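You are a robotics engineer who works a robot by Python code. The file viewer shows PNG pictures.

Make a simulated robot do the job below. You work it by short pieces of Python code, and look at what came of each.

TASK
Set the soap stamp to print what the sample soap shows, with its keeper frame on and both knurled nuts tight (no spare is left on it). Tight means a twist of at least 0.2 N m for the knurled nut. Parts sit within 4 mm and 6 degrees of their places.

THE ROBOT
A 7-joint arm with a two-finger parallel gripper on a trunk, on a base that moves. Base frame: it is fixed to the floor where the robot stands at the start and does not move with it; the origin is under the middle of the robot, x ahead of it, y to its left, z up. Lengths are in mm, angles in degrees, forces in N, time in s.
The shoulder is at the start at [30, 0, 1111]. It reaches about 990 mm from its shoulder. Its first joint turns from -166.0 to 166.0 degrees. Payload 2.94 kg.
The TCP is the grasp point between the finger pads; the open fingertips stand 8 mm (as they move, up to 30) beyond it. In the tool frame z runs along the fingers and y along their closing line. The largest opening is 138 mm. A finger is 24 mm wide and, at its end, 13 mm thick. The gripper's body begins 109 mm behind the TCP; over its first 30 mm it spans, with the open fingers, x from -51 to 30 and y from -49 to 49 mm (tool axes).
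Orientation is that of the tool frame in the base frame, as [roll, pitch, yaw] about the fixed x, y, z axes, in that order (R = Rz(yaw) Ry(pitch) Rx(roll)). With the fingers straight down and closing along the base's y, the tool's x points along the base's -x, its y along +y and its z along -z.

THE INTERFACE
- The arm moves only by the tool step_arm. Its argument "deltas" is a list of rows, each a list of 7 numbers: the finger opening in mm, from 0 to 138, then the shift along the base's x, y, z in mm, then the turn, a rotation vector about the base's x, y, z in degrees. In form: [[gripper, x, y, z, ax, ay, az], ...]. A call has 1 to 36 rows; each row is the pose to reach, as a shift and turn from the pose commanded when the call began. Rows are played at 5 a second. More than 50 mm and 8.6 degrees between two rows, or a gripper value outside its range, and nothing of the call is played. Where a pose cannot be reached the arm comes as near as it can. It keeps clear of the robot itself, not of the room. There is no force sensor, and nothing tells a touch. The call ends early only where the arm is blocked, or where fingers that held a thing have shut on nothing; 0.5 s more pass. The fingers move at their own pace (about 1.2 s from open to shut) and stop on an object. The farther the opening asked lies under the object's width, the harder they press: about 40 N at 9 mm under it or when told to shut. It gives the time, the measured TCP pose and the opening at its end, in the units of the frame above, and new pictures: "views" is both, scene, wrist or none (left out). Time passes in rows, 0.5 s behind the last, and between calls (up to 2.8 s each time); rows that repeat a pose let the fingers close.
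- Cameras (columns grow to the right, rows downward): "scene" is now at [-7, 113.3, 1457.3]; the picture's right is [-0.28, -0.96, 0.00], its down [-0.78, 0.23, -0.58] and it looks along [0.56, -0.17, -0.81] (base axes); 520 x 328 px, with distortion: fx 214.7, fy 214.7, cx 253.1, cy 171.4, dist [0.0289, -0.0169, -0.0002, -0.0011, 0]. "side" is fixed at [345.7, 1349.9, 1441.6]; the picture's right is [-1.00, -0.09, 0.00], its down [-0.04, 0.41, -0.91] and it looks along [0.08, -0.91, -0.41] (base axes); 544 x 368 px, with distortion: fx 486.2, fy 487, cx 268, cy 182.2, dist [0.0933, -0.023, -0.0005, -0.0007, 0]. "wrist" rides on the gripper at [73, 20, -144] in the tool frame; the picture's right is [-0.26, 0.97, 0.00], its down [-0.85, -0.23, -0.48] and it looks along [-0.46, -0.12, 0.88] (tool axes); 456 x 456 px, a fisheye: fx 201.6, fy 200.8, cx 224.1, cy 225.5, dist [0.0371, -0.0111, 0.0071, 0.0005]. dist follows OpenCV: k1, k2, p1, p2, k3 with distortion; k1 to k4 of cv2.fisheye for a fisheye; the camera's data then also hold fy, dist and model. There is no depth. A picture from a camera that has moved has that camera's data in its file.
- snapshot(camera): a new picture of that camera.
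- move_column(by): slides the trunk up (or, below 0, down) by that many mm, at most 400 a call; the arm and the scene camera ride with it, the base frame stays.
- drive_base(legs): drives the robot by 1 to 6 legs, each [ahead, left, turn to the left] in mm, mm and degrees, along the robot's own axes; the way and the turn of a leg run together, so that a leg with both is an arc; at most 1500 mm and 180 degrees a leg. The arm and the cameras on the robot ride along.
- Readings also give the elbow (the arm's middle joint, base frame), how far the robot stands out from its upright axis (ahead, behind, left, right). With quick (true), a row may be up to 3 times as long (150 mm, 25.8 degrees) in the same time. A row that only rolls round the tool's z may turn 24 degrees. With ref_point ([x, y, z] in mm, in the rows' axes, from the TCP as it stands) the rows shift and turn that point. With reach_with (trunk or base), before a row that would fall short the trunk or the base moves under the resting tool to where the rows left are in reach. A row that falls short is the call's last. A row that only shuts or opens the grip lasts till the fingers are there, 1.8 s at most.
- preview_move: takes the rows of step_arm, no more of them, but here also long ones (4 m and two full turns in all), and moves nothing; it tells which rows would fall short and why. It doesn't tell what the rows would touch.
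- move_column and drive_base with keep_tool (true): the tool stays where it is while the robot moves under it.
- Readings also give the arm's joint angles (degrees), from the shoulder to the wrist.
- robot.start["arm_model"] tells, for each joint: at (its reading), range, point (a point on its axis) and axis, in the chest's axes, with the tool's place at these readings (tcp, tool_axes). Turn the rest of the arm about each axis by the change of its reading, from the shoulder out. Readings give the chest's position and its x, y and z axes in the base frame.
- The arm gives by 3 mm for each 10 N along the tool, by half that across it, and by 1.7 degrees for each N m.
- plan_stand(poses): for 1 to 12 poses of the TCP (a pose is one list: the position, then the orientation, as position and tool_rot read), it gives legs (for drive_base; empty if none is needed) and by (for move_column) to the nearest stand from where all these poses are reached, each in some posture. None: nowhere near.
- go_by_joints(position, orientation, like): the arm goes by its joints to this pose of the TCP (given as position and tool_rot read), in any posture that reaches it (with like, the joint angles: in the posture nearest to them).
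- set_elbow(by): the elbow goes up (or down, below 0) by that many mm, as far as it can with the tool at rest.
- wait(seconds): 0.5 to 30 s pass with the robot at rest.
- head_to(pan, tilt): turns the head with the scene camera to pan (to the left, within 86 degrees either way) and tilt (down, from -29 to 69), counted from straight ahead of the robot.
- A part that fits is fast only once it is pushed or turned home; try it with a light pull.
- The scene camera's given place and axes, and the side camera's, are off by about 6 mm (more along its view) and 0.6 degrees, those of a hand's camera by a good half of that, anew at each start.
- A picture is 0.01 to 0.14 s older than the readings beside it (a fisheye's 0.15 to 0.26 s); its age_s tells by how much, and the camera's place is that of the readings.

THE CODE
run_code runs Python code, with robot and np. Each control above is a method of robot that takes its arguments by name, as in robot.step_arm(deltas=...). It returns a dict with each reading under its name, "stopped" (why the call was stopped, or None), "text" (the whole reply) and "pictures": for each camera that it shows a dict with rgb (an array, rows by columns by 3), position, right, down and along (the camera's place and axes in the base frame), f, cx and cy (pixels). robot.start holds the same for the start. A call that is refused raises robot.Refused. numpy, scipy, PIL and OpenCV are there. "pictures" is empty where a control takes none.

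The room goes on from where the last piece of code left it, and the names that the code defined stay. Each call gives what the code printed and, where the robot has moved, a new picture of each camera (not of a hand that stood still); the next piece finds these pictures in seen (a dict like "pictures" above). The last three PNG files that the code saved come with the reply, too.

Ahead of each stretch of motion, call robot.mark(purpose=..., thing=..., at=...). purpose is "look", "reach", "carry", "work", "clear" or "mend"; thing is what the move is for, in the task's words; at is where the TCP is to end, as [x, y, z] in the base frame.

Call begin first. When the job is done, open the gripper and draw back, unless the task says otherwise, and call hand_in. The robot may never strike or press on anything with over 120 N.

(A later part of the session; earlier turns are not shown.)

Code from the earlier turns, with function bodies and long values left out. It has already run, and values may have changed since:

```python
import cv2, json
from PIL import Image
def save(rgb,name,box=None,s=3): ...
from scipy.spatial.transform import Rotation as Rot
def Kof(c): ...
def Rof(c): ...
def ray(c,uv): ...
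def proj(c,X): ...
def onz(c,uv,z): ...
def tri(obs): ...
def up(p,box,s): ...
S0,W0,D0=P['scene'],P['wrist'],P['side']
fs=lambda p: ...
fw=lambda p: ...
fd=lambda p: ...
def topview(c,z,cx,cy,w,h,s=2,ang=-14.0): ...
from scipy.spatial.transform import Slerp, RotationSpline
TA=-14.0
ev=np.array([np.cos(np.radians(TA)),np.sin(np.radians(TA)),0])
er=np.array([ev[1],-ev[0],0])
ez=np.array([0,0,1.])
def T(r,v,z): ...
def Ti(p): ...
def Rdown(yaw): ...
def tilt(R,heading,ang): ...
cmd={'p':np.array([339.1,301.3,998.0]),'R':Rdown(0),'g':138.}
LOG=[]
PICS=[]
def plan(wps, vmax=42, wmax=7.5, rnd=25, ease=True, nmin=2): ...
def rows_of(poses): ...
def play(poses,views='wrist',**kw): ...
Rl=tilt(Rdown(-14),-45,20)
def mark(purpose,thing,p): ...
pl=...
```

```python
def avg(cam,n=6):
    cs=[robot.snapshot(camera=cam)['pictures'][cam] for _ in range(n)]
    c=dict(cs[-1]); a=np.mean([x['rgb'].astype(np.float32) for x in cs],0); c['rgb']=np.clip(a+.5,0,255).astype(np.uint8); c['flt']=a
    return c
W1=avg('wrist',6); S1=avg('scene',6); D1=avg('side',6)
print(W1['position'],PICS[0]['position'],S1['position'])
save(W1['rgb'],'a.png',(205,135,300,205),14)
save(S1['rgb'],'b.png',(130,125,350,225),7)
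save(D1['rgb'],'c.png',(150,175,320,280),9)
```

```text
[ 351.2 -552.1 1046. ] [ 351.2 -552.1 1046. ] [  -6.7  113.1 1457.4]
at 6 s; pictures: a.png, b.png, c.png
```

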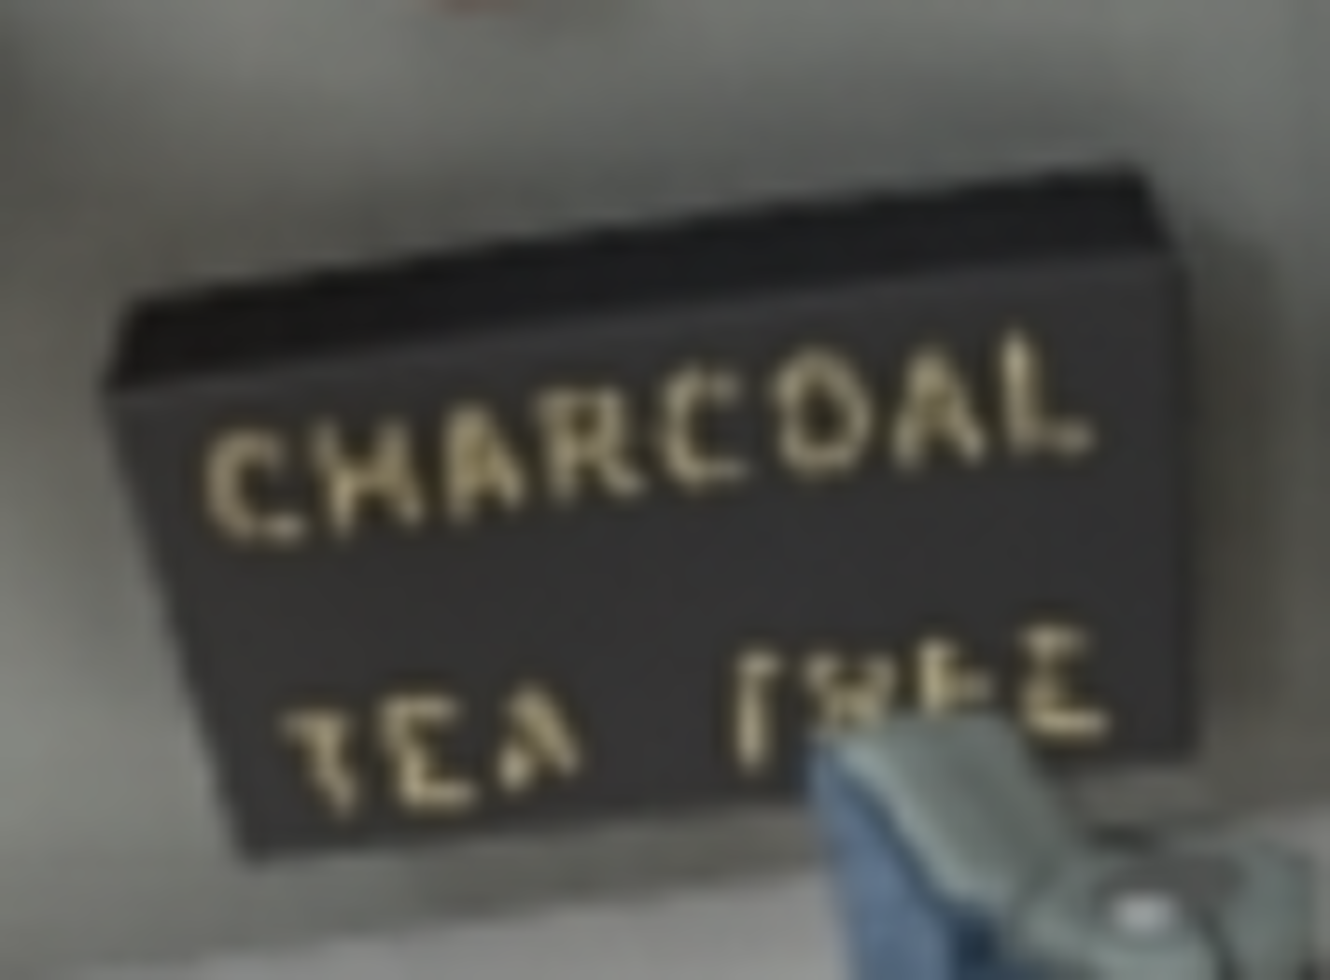

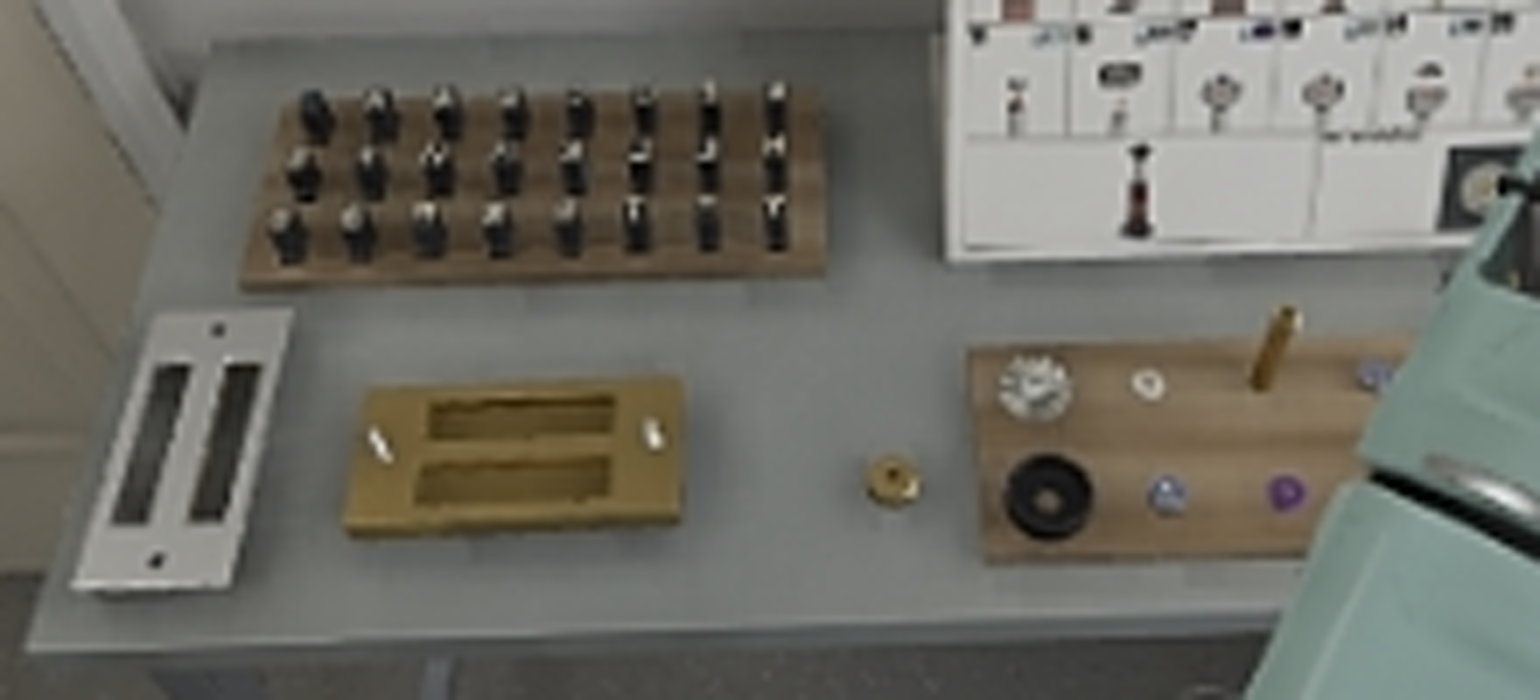

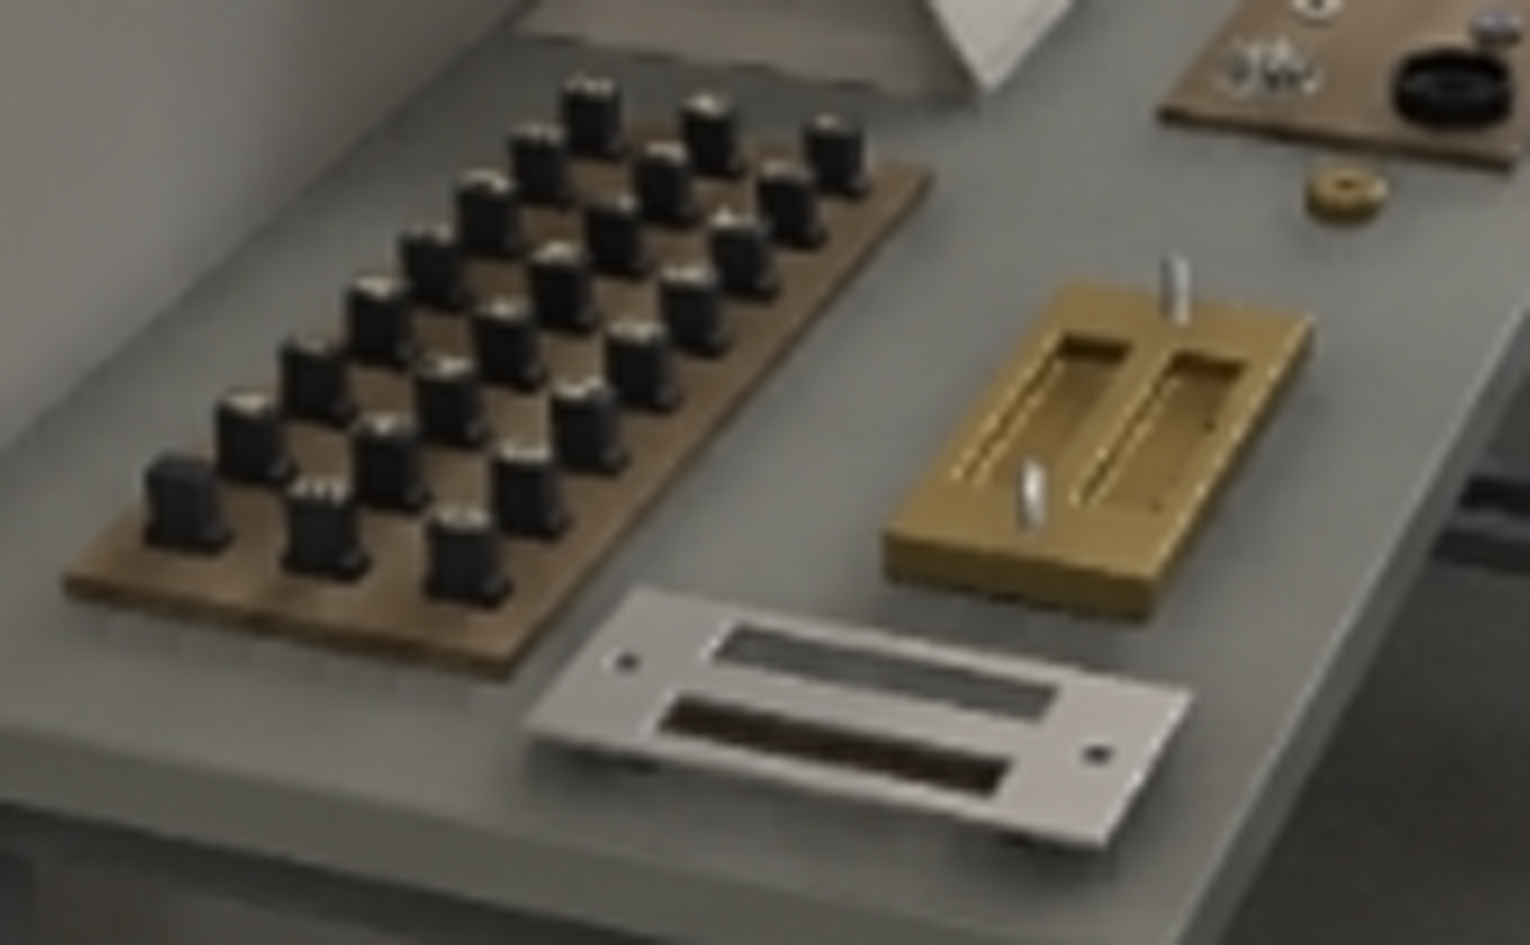

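```python
RG=Rdown(76)
pl=plan([(T(480,470,985),tilt(Rdown(-10),-45,17),75),(T(50,400,975),tilt(Rdown(40),-45,6),55),(T(-325,390,865),RG,38)],rnd=80)
mark('reach','letter type',pl[-1][0])
r=play(pl)
def tv(c,z,r,v,w,h,s,name=None,grid=0):
    a=topview(c,z,*T(r,v,0)[:2],w,h,s,ang=TA).copy()
    if grid:
        for x in np.arange(np.ceil((r-w/2)/grid)*grid,r+w/2,grid):
            X=int((x-r+w/2)*s); cv2.line(a,(X,0),(X,10),(255,0,0),1); cv2.putText(a,str(int(x)),(X-14,22),0,.4,(255,0,0),1)
        for y in np.arange(np.ceil((v-h/2)/grid)*grid,v+h/2,grid):
            Y=int((v+h/2-y)*s); cv2.line(a,(0,Y),(10,Y),(255,0,0),1); cv2.putText(a,str(int(y)),(12,Y+4),0,.4,(255,0,0),1)
    if name: Image.fromarray(a).save(name)
    return a
tv(PICS[-1],785,-270,385,200,130,7,'a.png',10);
save(PICS[-1]['rgb'],'b.png',None,3)
```

```text
rows 25 stopped None | rvz [-325.58  390.23  865.4 ] err rvz [-0.58  0.23  0.4 ] ang [-0.1 -0.1 -0. ] w 39.9 J [-21.0, 35.2, 8.1, 105.8, -7.4, 39.6, -42.6]
pic 1
at 11 s; pictures: scene, wrist, side, a.png, b.png
```

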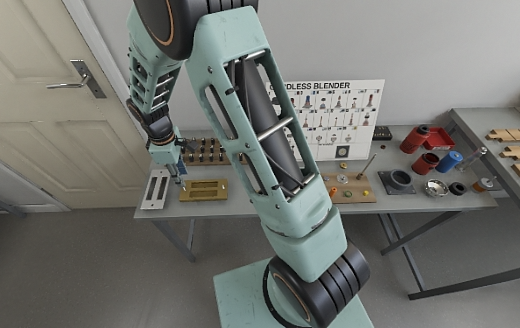

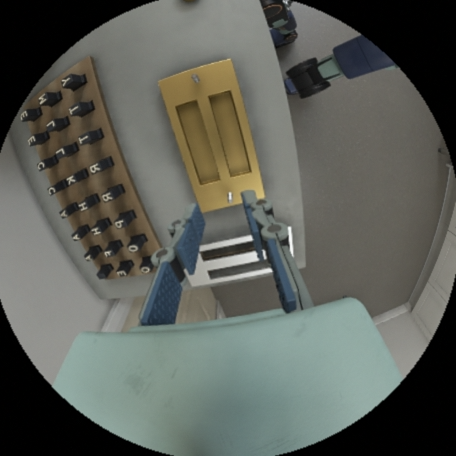

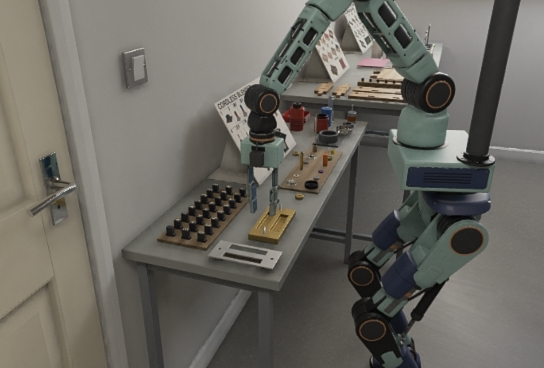

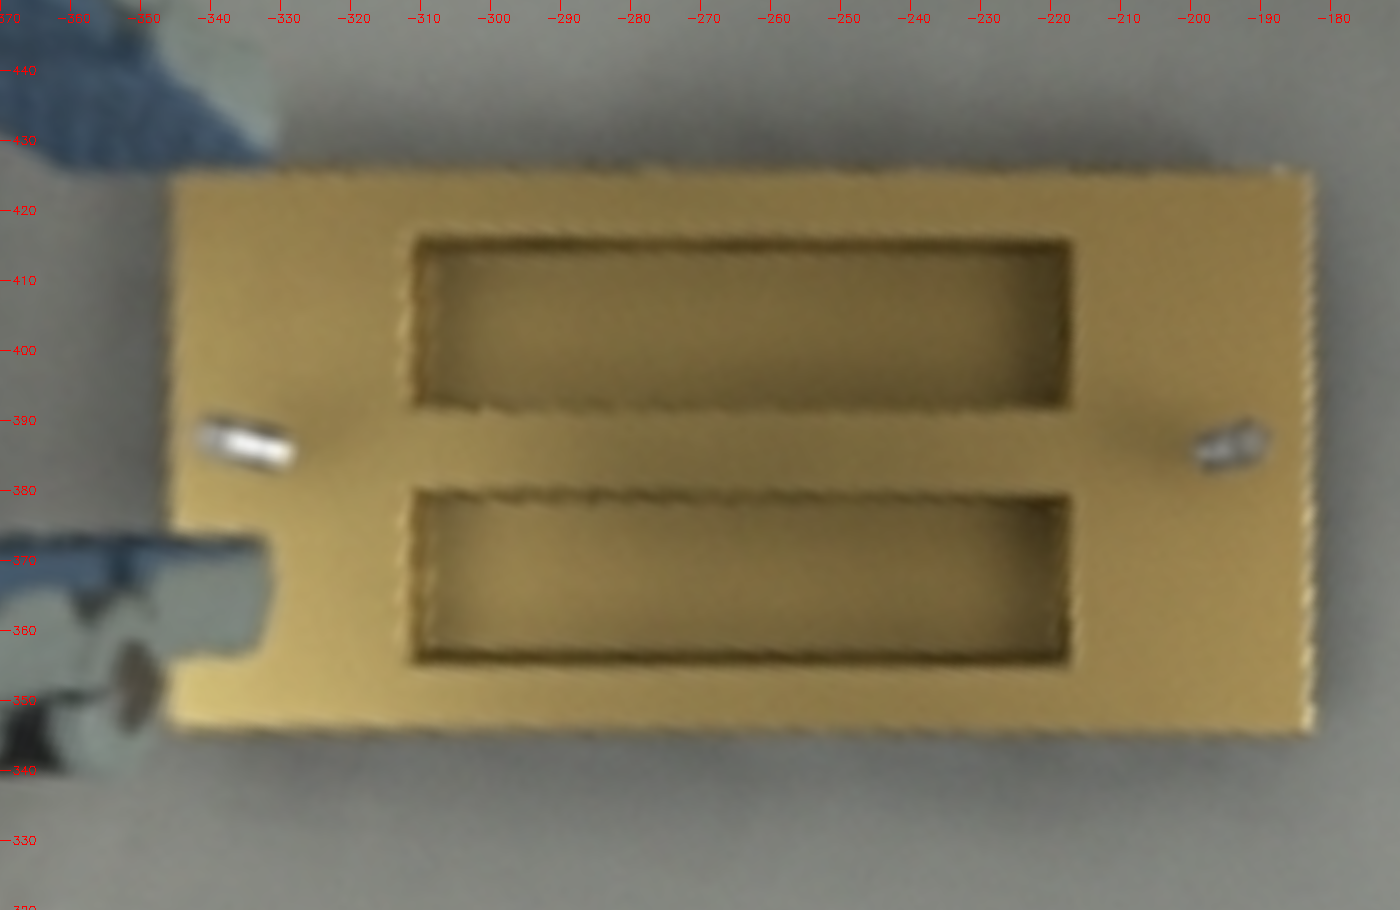

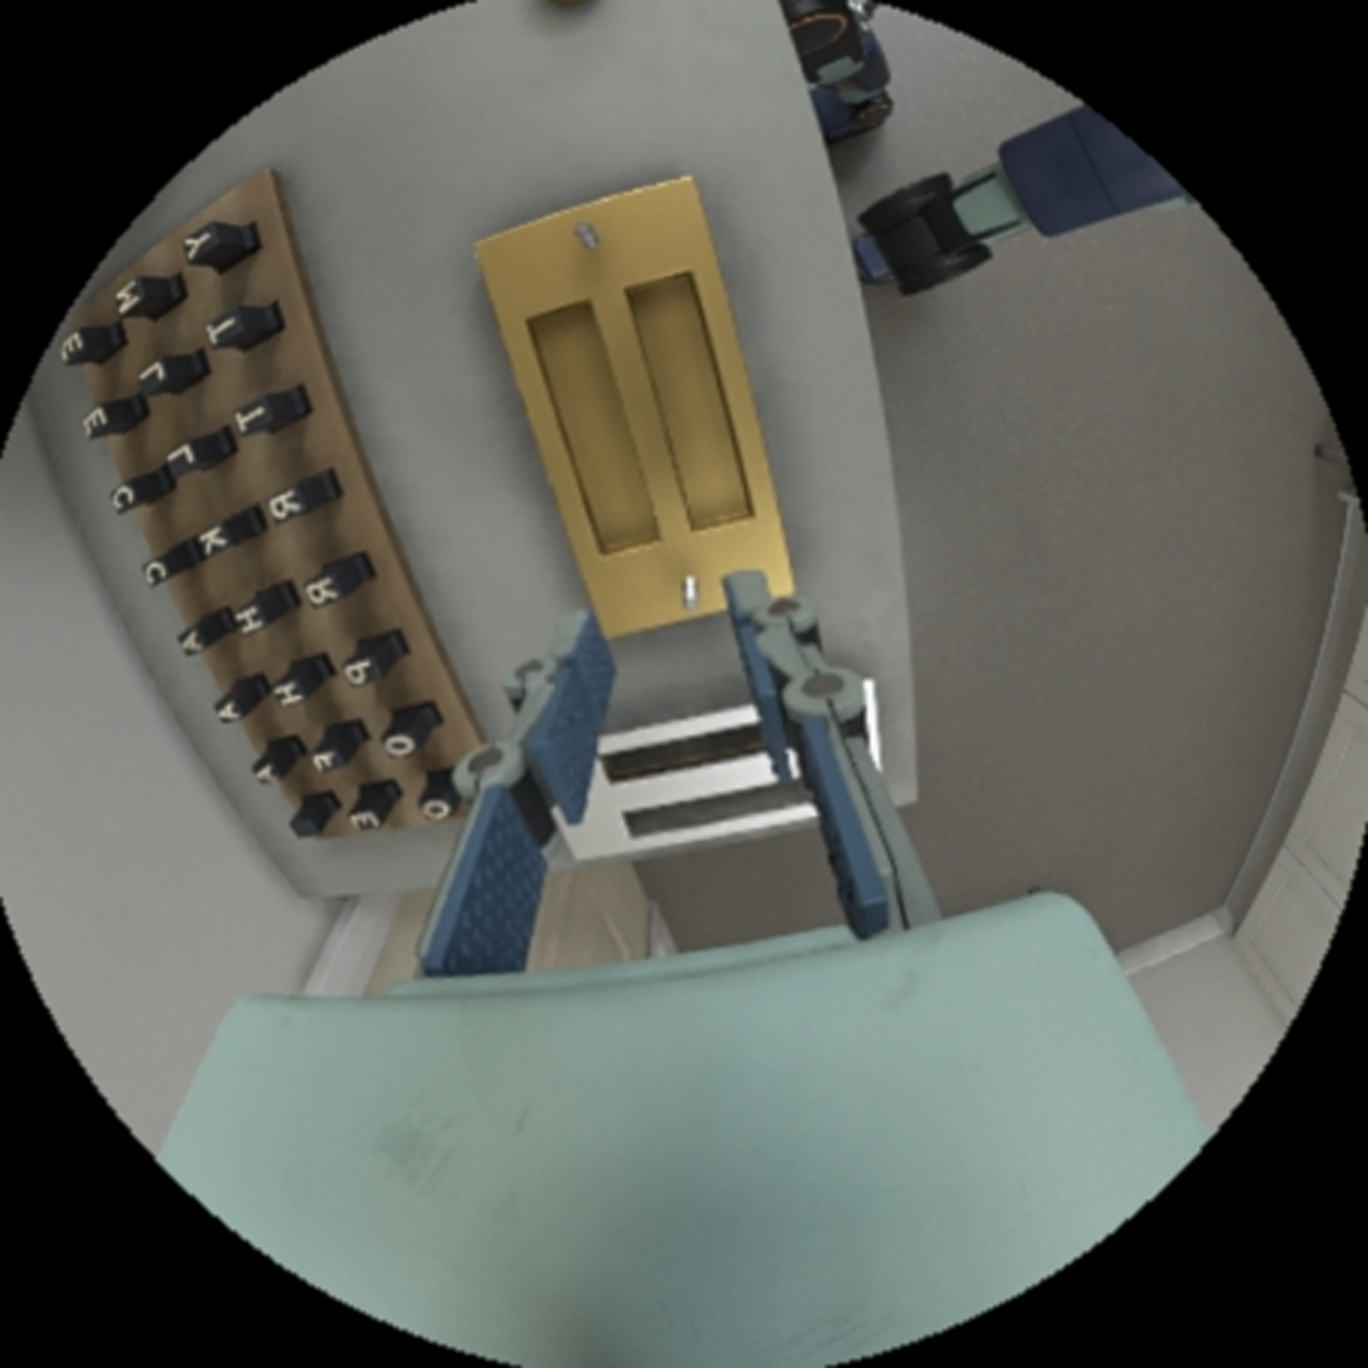

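```python
def avgw(n=5):
    c=PICS[-1]; a=avg('wrist',n); c['rgb']=a['rgb']; c['flt']=a['flt']; return c
W2=avgw(6)
tv(W2,800,-265,590,330,170,4.6,'a.png',20)
a=tv(W0,780,-430,400,130,200,5,None,20); b=tv(W2,780,-430,400,130,200,5,None,20)
Image.fromarray(np.hstack([a,b])).save('b.png')
D2=avg('side',5)
save(D2['rgb'],'c.png',(200,130,320,270),8)
```

```text
at 11 s; pictures: a.png, b.png, c.png
```

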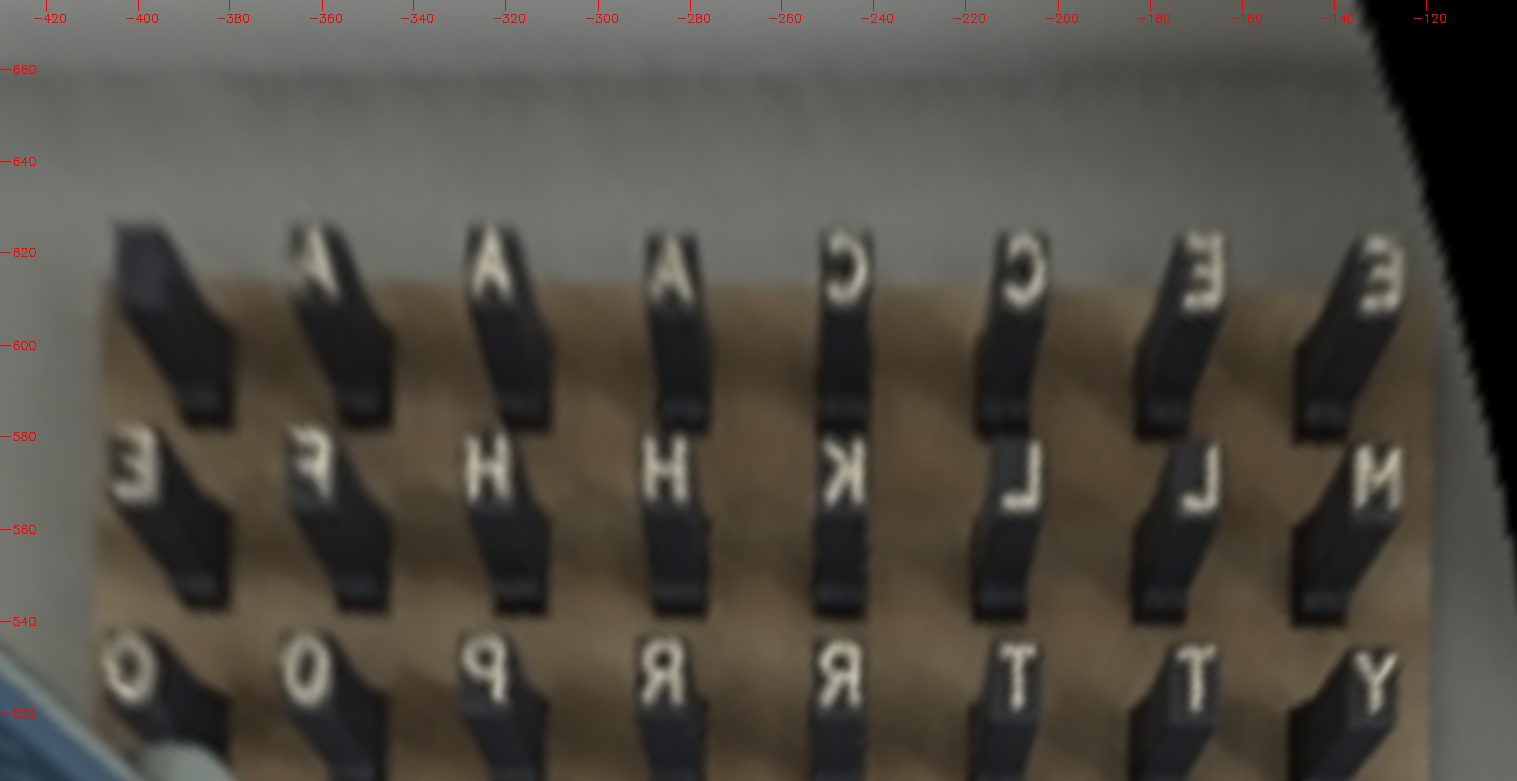

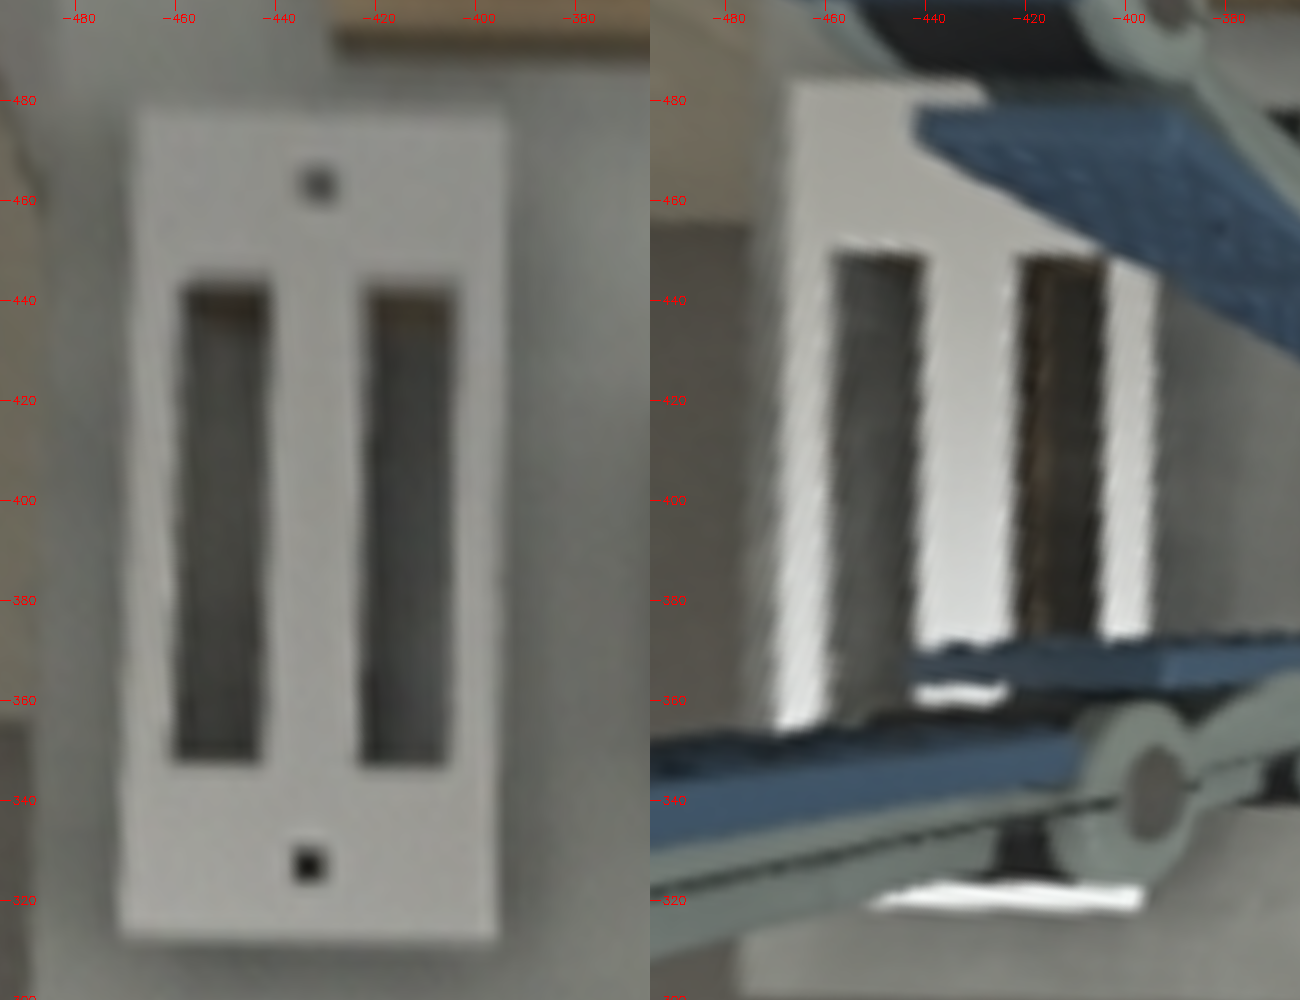

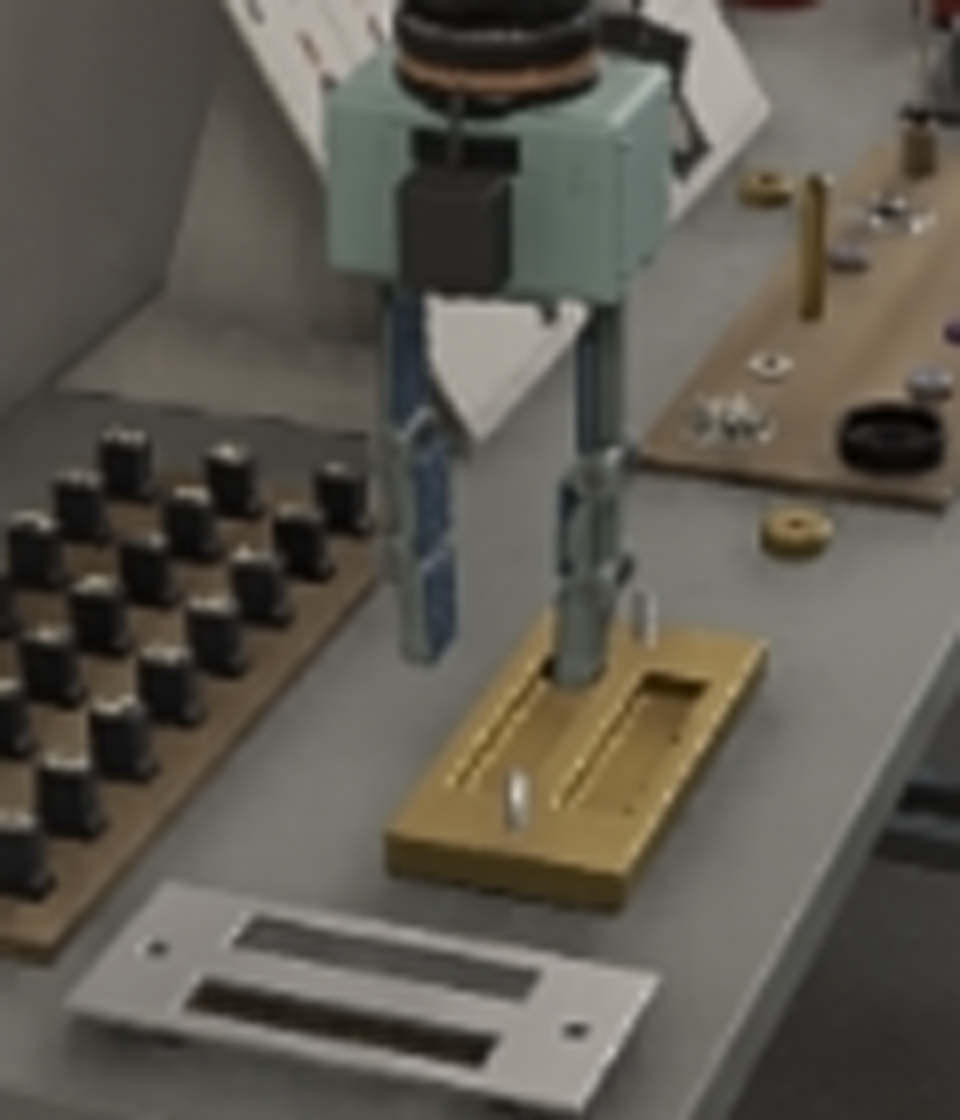

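```python
W0['tcp']=np.array(robot.start['position']); W0['Rm']=Rot.from_euler('xyz',robot.start['tool_rot'],degrees=True); W0['w']=137.8; W0['cmd']={'p':np.array([339.1,301.3,998.0]),'R':Rdown(0),'g':138}
for c in [W0]+PICS:
    print(c['Rm'].inv().apply(c['position']-c['tcp']), (c['Rm'].inv()*Rot.from_matrix(Rof(c))).as_rotvec(degrees=True))
tc0=np.mean([c['Rm'].inv().apply(c['position']-c['tcp']) for c in [W0]+PICS],0)
Rc0=Rot.concatenate([c['Rm'].inv()*Rot.from_matrix(Rof(c)) for c in [W0]+PICS]).mean()
def mkcam(c,pos,R):
    d={k:c[k] for k in('rgb','f','fy','cx','cy','dist','model')}; M=R.as_matrix()
    d.update(position=np.array(pos),right=M[:,0],down=M[:,1],along=M[:,2]); return d
def overlay(cam,segs,box,s,name=None,col=(255,0,0),pts=None,gam=1.0):
    a=cv2.resize(np.ascontiguousarray(cam['rgb'][box[1]:box[3],box[0]:box[2]]),None,fx=s,fy=s,interpolation=cv2.INTER_CUBIC)
    if gam!=1: a=(255*(a/255.)**gam).astype(np.uint8)
    for A,B in segs:
        q=(proj(cam,np.linspace(A,B,12))-box[:2]+.5)*s-.5
        cv2.polylines(a,[(q*16).astype(np.int32)],False,col,1,cv2.LINE_AA,4)
    if pts is not None:
        for q in (np.array(pts)-box[:2]+.5)*s-.5: cv2.circle(a,tuple((q*16).astype(int)),24,(0,255,0),-1,cv2.LINE_AA,4)
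    if name: Image.fromarray(a).save(name)
    return a
def fseg(w,zt,hw=12):
    S=[]
    for sg in(-1,1):
        y=sg*w/2
        S+=[((hw,y,zt),(-hw,y,zt)),((hw,y,zt),(hw,y,zt-30)),((-hw,y,zt),(-hw,y,zt-30)),((hw,y,zt),(hw,y+sg*13,zt))]
    return S
overlay(mkcam(W2,tc0,Rc0),fseg(39.9,29),(150,175,300,290),10,'a.png',gam=.7)
overlay(mkcam(W1,tc0,Rc0),fseg(81.1,24),(120,170,330,290),7,'b.png',gam=.7)
overlay(mkcam(W0,tc0,Rc0),fseg(137.8,8),(90,170,390,310),5,'c.png',gam=.7);
```

```text
[  71.74   20.43 -144.36] [-19.78 -26.08 102.64]
[  71.73   21.   -145.07] [-19.93 -26.08 102.69]
[  72.35   19.07 -144.44] [-19.84 -26.02 102.83]
at 11 s; pictures: a.png, b.png, c.png
```

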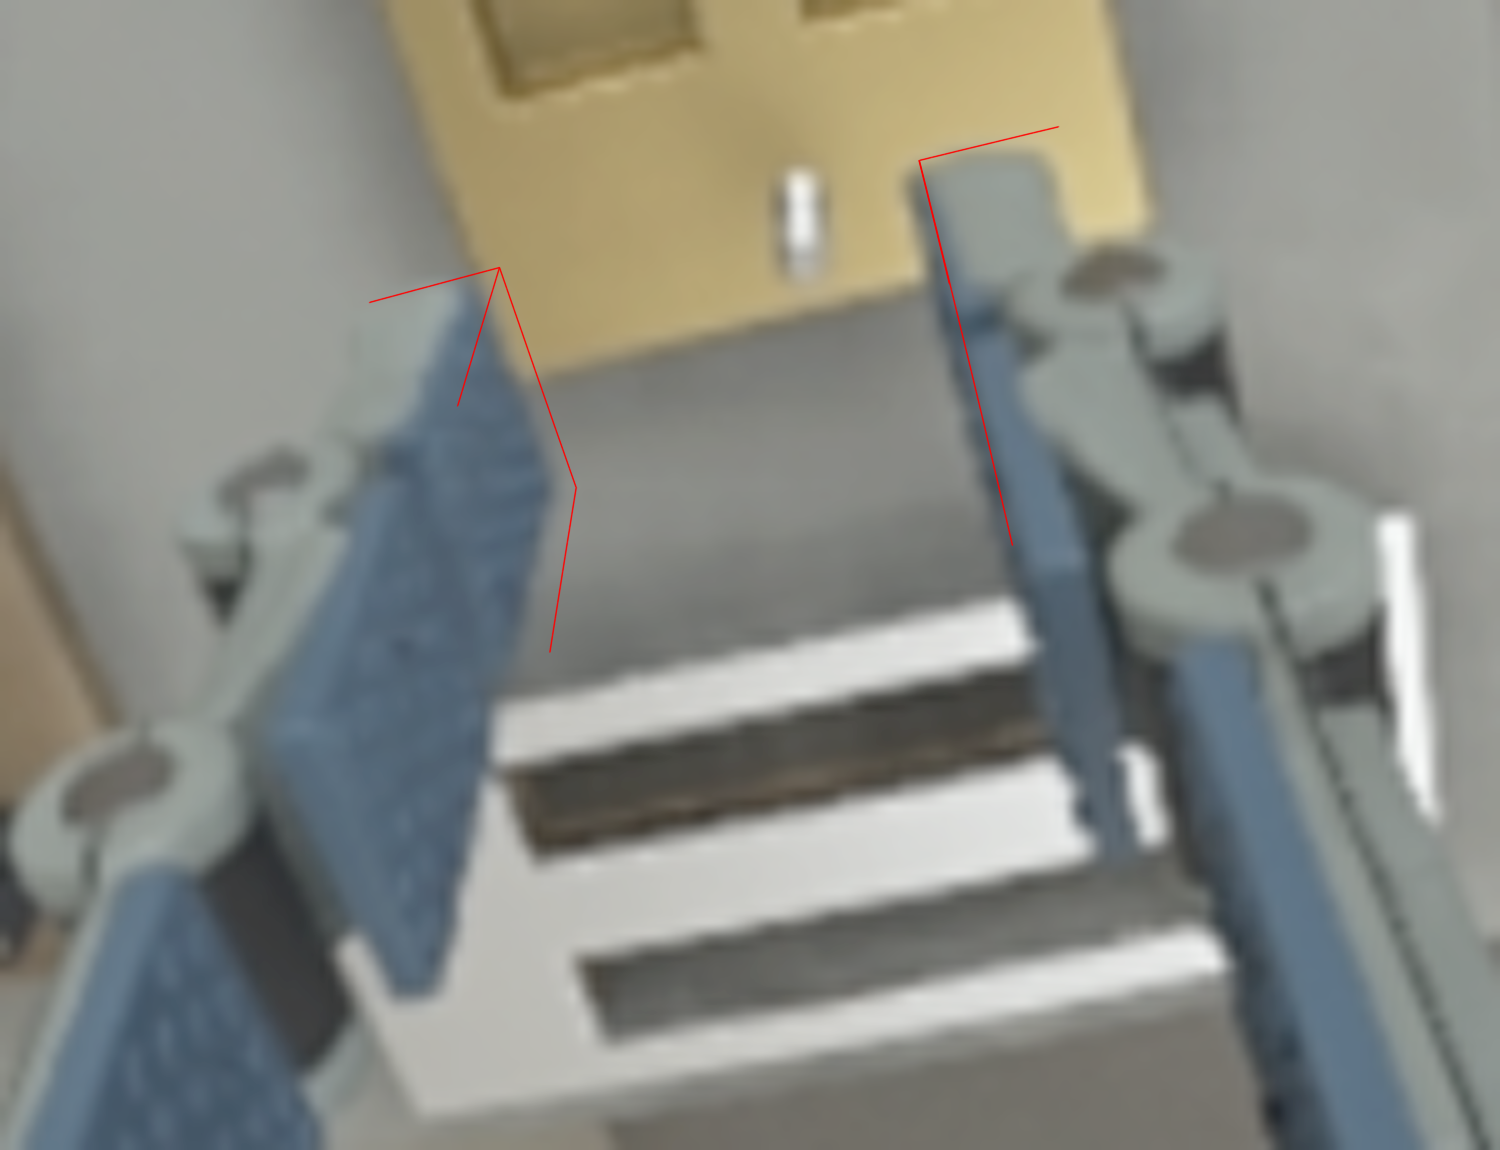

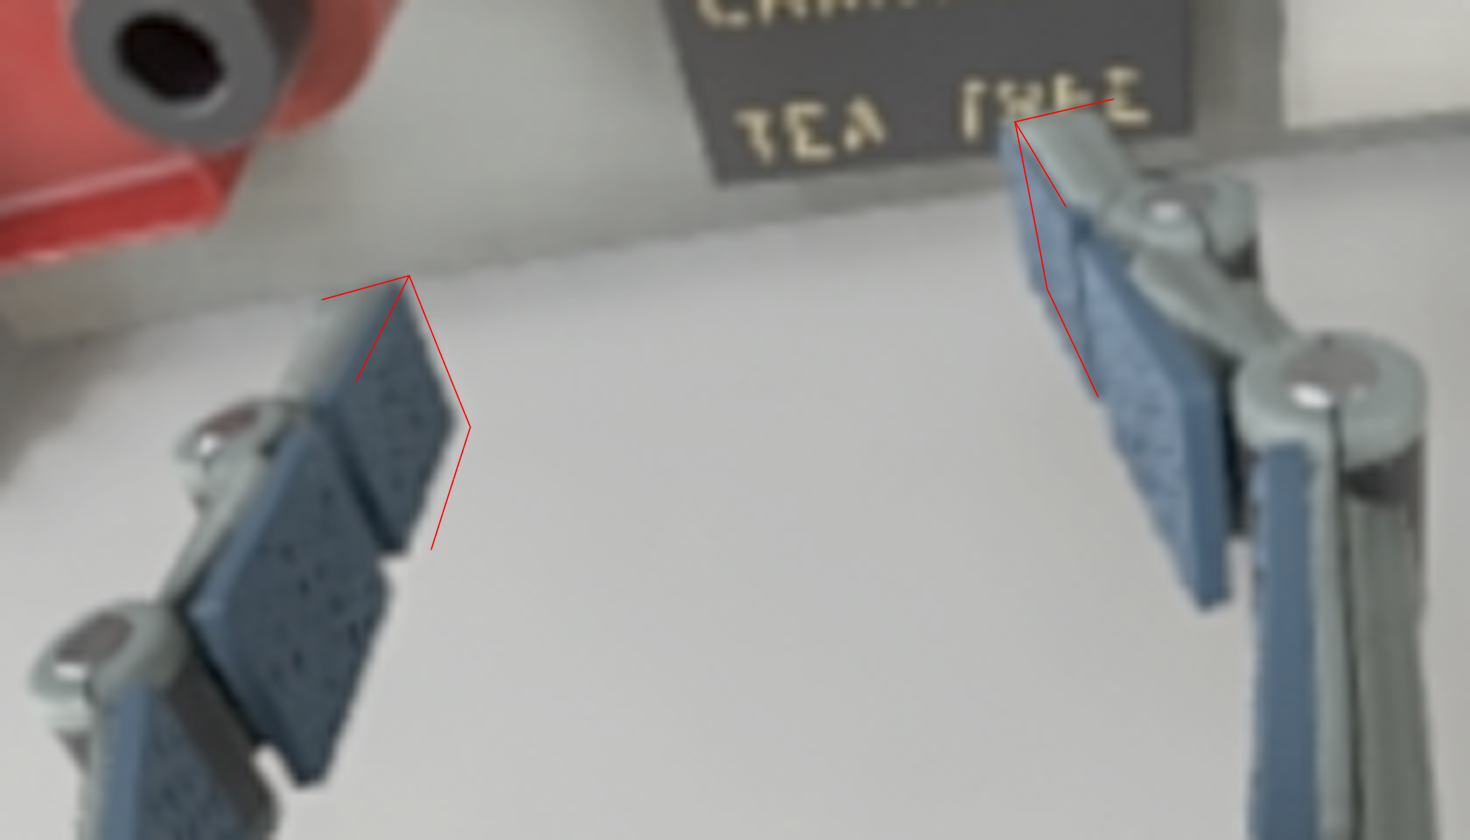

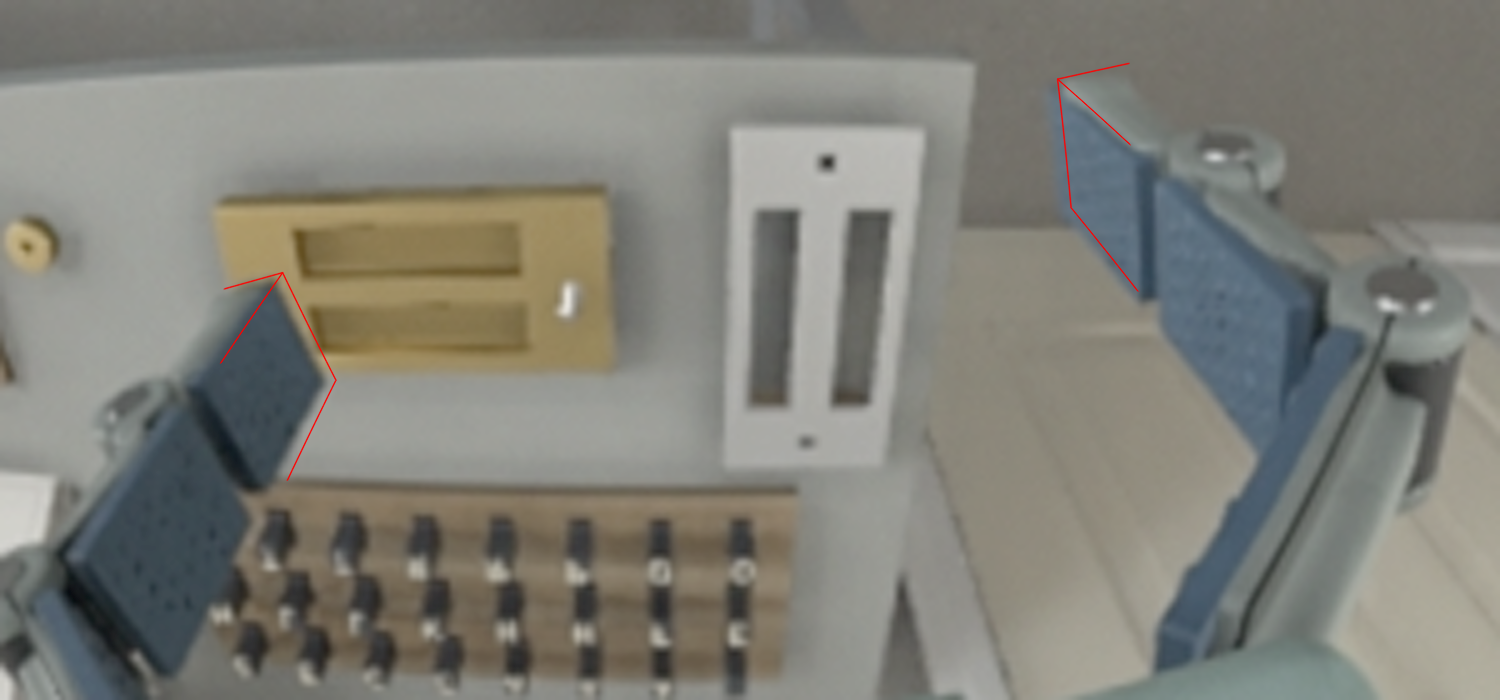

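```python
tgt=T(-200.5,570,856)
mark('reach','letter type L',tgt)
r=play(plan([(tgt,RG,29)]))
W3=avgw(5)
tv(W3,800,-230,570,260,150,5.8,'a.png',20)
save(W3['rgb'],'b.png',(60,90,400,340),4.5)
```

```text
rows 8 stopped None | rvz [-202.45  572.22  858.3 ] err rvz [-1.95  2.22  2.3 ] ang [ 0.  -0.2 -0. ] w 28.8 J [-0.5, 47.5, 8.1, 83.1, -7.9, 49.8, -64.9]
pic 2
at 13 s; pictures: scene, wrist, side, a.png, b.png
```

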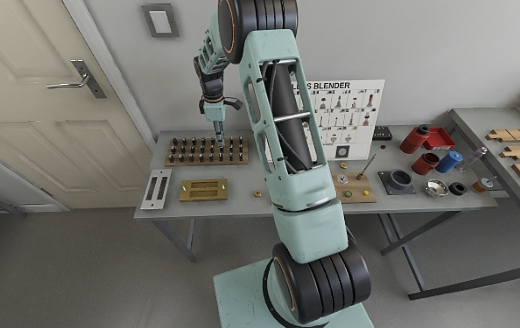

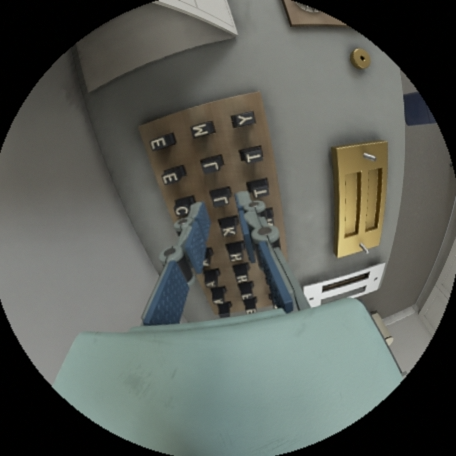

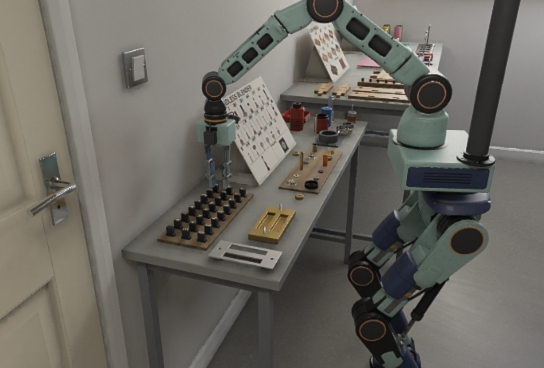

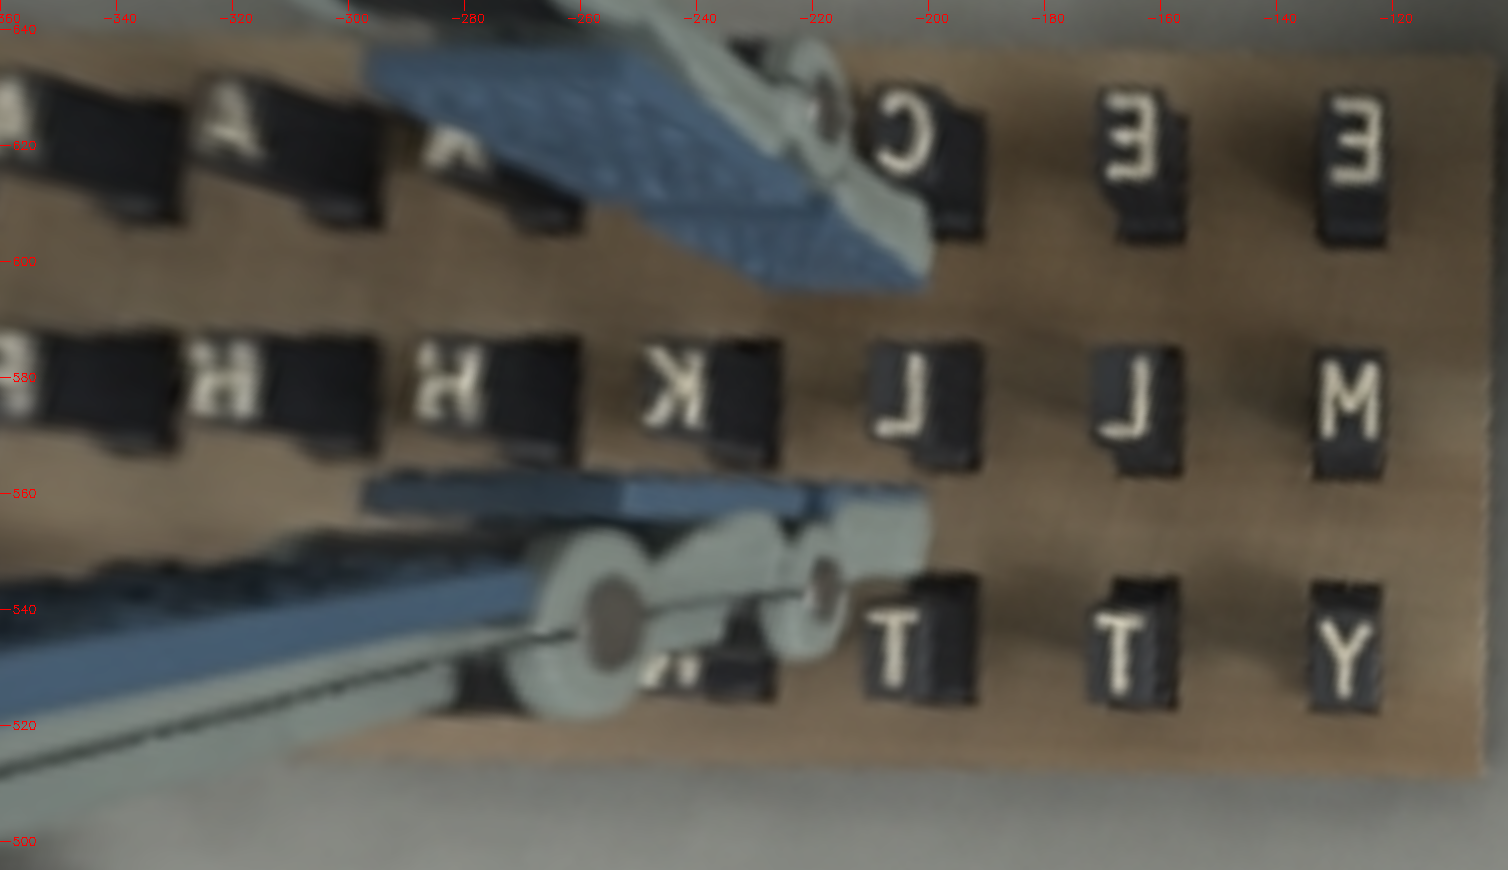

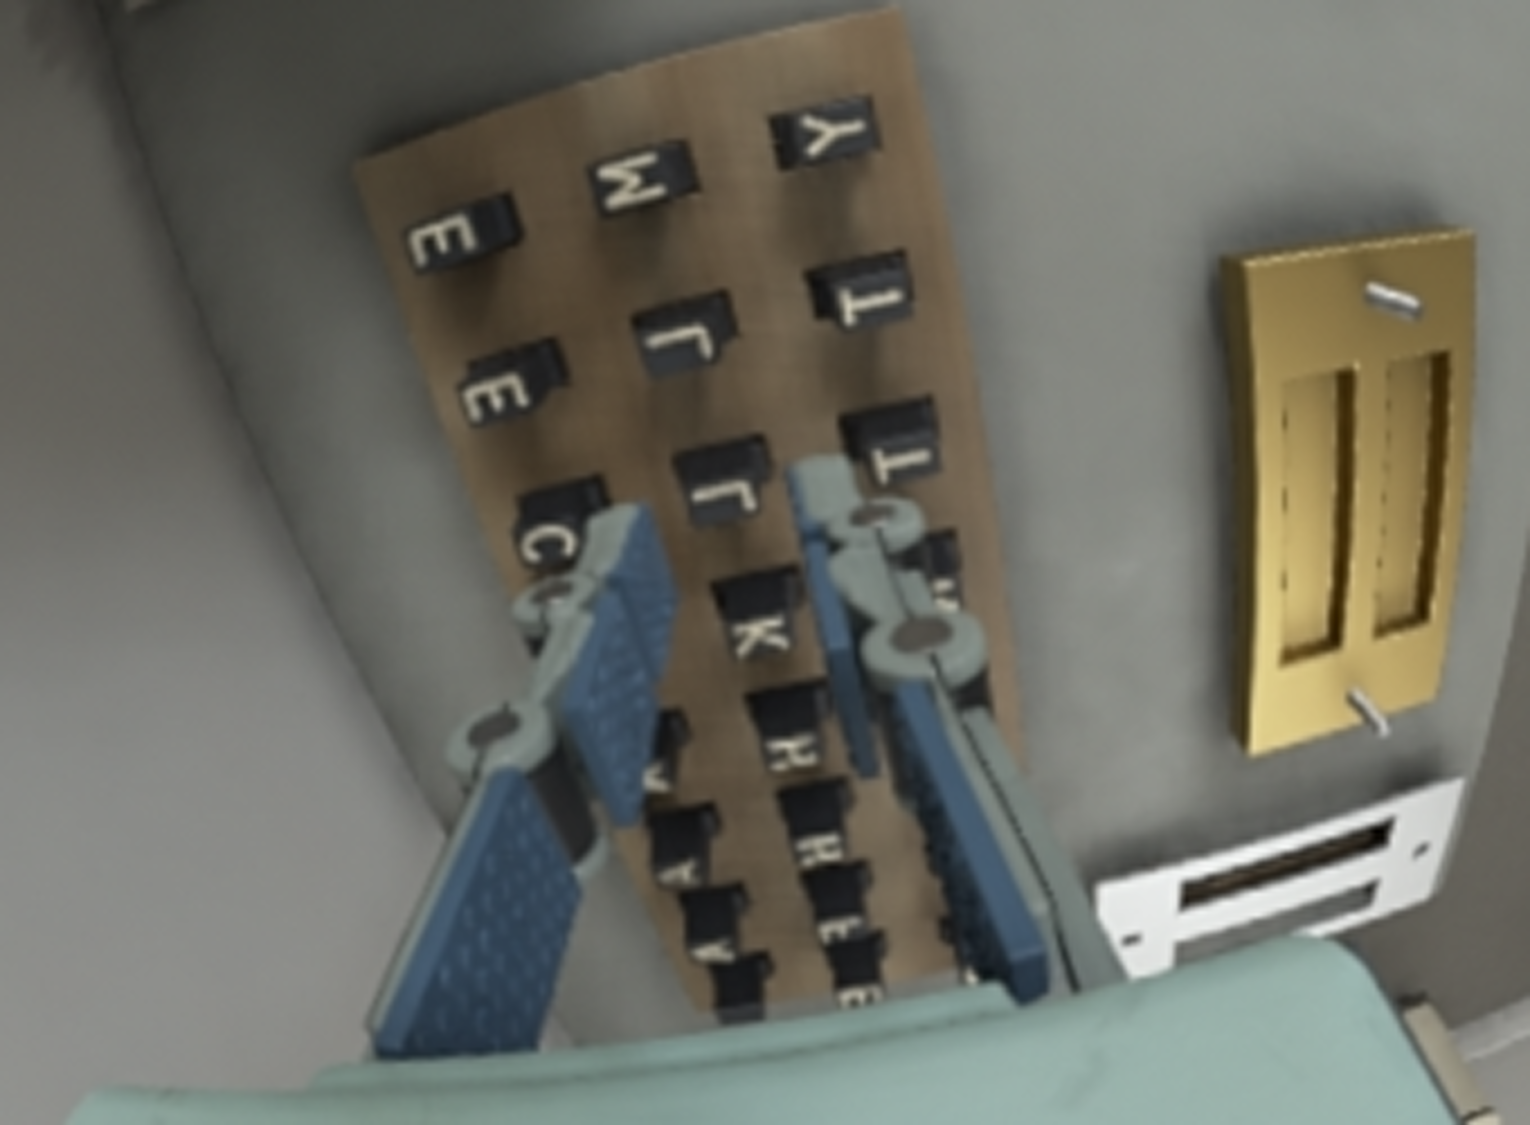

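```python
for l in LOG: print(l[1]['text'],'\n')
s=robot.snapshot(camera='wrist'); print(s['text']); print(Ti(s['pictures']['wrist']['position']),Ti(W3['position']),Ti(seen['wrist']['position']))
print(np.abs(s['pictures']['wrist']['rgb'].astype(float)-W3['flt']).mean())
```

```text
time_s: 5.6
position: [447.4, -621.3, 933.8]
tool_rot: [-169.8, 16.9, 167.3]
width: 81.1
joint angles: [48.5, 58.0, -20.8, 53.9, 27.7, 52.8, -56.4]
elbow: [237.4, -247.7, 1274.7]
joints allow a turn about the tool's z of: [240.0, -140.0]
trunk travel left (down, up): [-331.0, 123.0]
robot x, y, heading: [1.6, -1.6, 0.0]
stands out: [480.0, 283.0, 283.0, 680.0]
chest position: [0.1, -0.6, 1110.4]
chest axes: [[1.0, 0.0, -0.0002], [0.0, 1.0, 0.0002], [0.0002, -0.0002, 1.0]]
head pan, tilt: [-16.6, 54.3] 

time_s: 11.2
position: [457.4, 221.5, 865.4]
tool_rot: [179.9, -0.1, -104.0]
width: 39.9
joint angles: [-21.0, 35.2, 8.1, 105.8, -7.4, 39.6, -42.6]
elbow: [245.2, 89.9, 1386.3]
joints allow a turn about the tool's z of: [270.0, -170.0]
trunk travel left (down, up): [-331.0, 123.0]
robot x, y, heading: [1.6, -1.6, 0.0]
stands out: [512.0, 283.0, 283.0, 283.0]
chest position: [-0.1, -0.5, 1110.4]
chest axes: [[1.0, 0.0, 0.0], [0.0, 1.0, 0.0], [0.0, 0.0, 1.0]]
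head pan, tilt: [-16.6, 54.3] 

time_s: 13.3
position: [604.2, 58.0, 858.3]
tool_rot: [-180.0, -0.2, -104.0]
width: 28.8
joint angles: [-0.5, 47.5, 8.1, 83.1, -7.9, 49.8, -64.9]
elbow: [317.7, 8.2, 1330.2]
joints allow a turn about the tool's z of: [280.0, -140.0]
trunk travel left (down, up): [-331.0, 123.0]
robot x, y, heading: [1.6, -1.6, 0.0]
stands out: [657.0, 283.0, 283.0, 283.0]
chest position: [-0.1, -0.5, 1110.4]
chest axes: [[1.0, 0.0, 0.0], [0.0, 1.0, 0.0], [0.0, 0.0, 1.0]]
head pan, tilt: [-16.6, 54.3] 

taken
[-129.72  551.71 1003.1 ] [-129.72  551.71 1003.1 ] [-129.72  551.71 1003.1 ]
3.9288226421077788
at 13 s; pictures: none, as the robot has not moved
```

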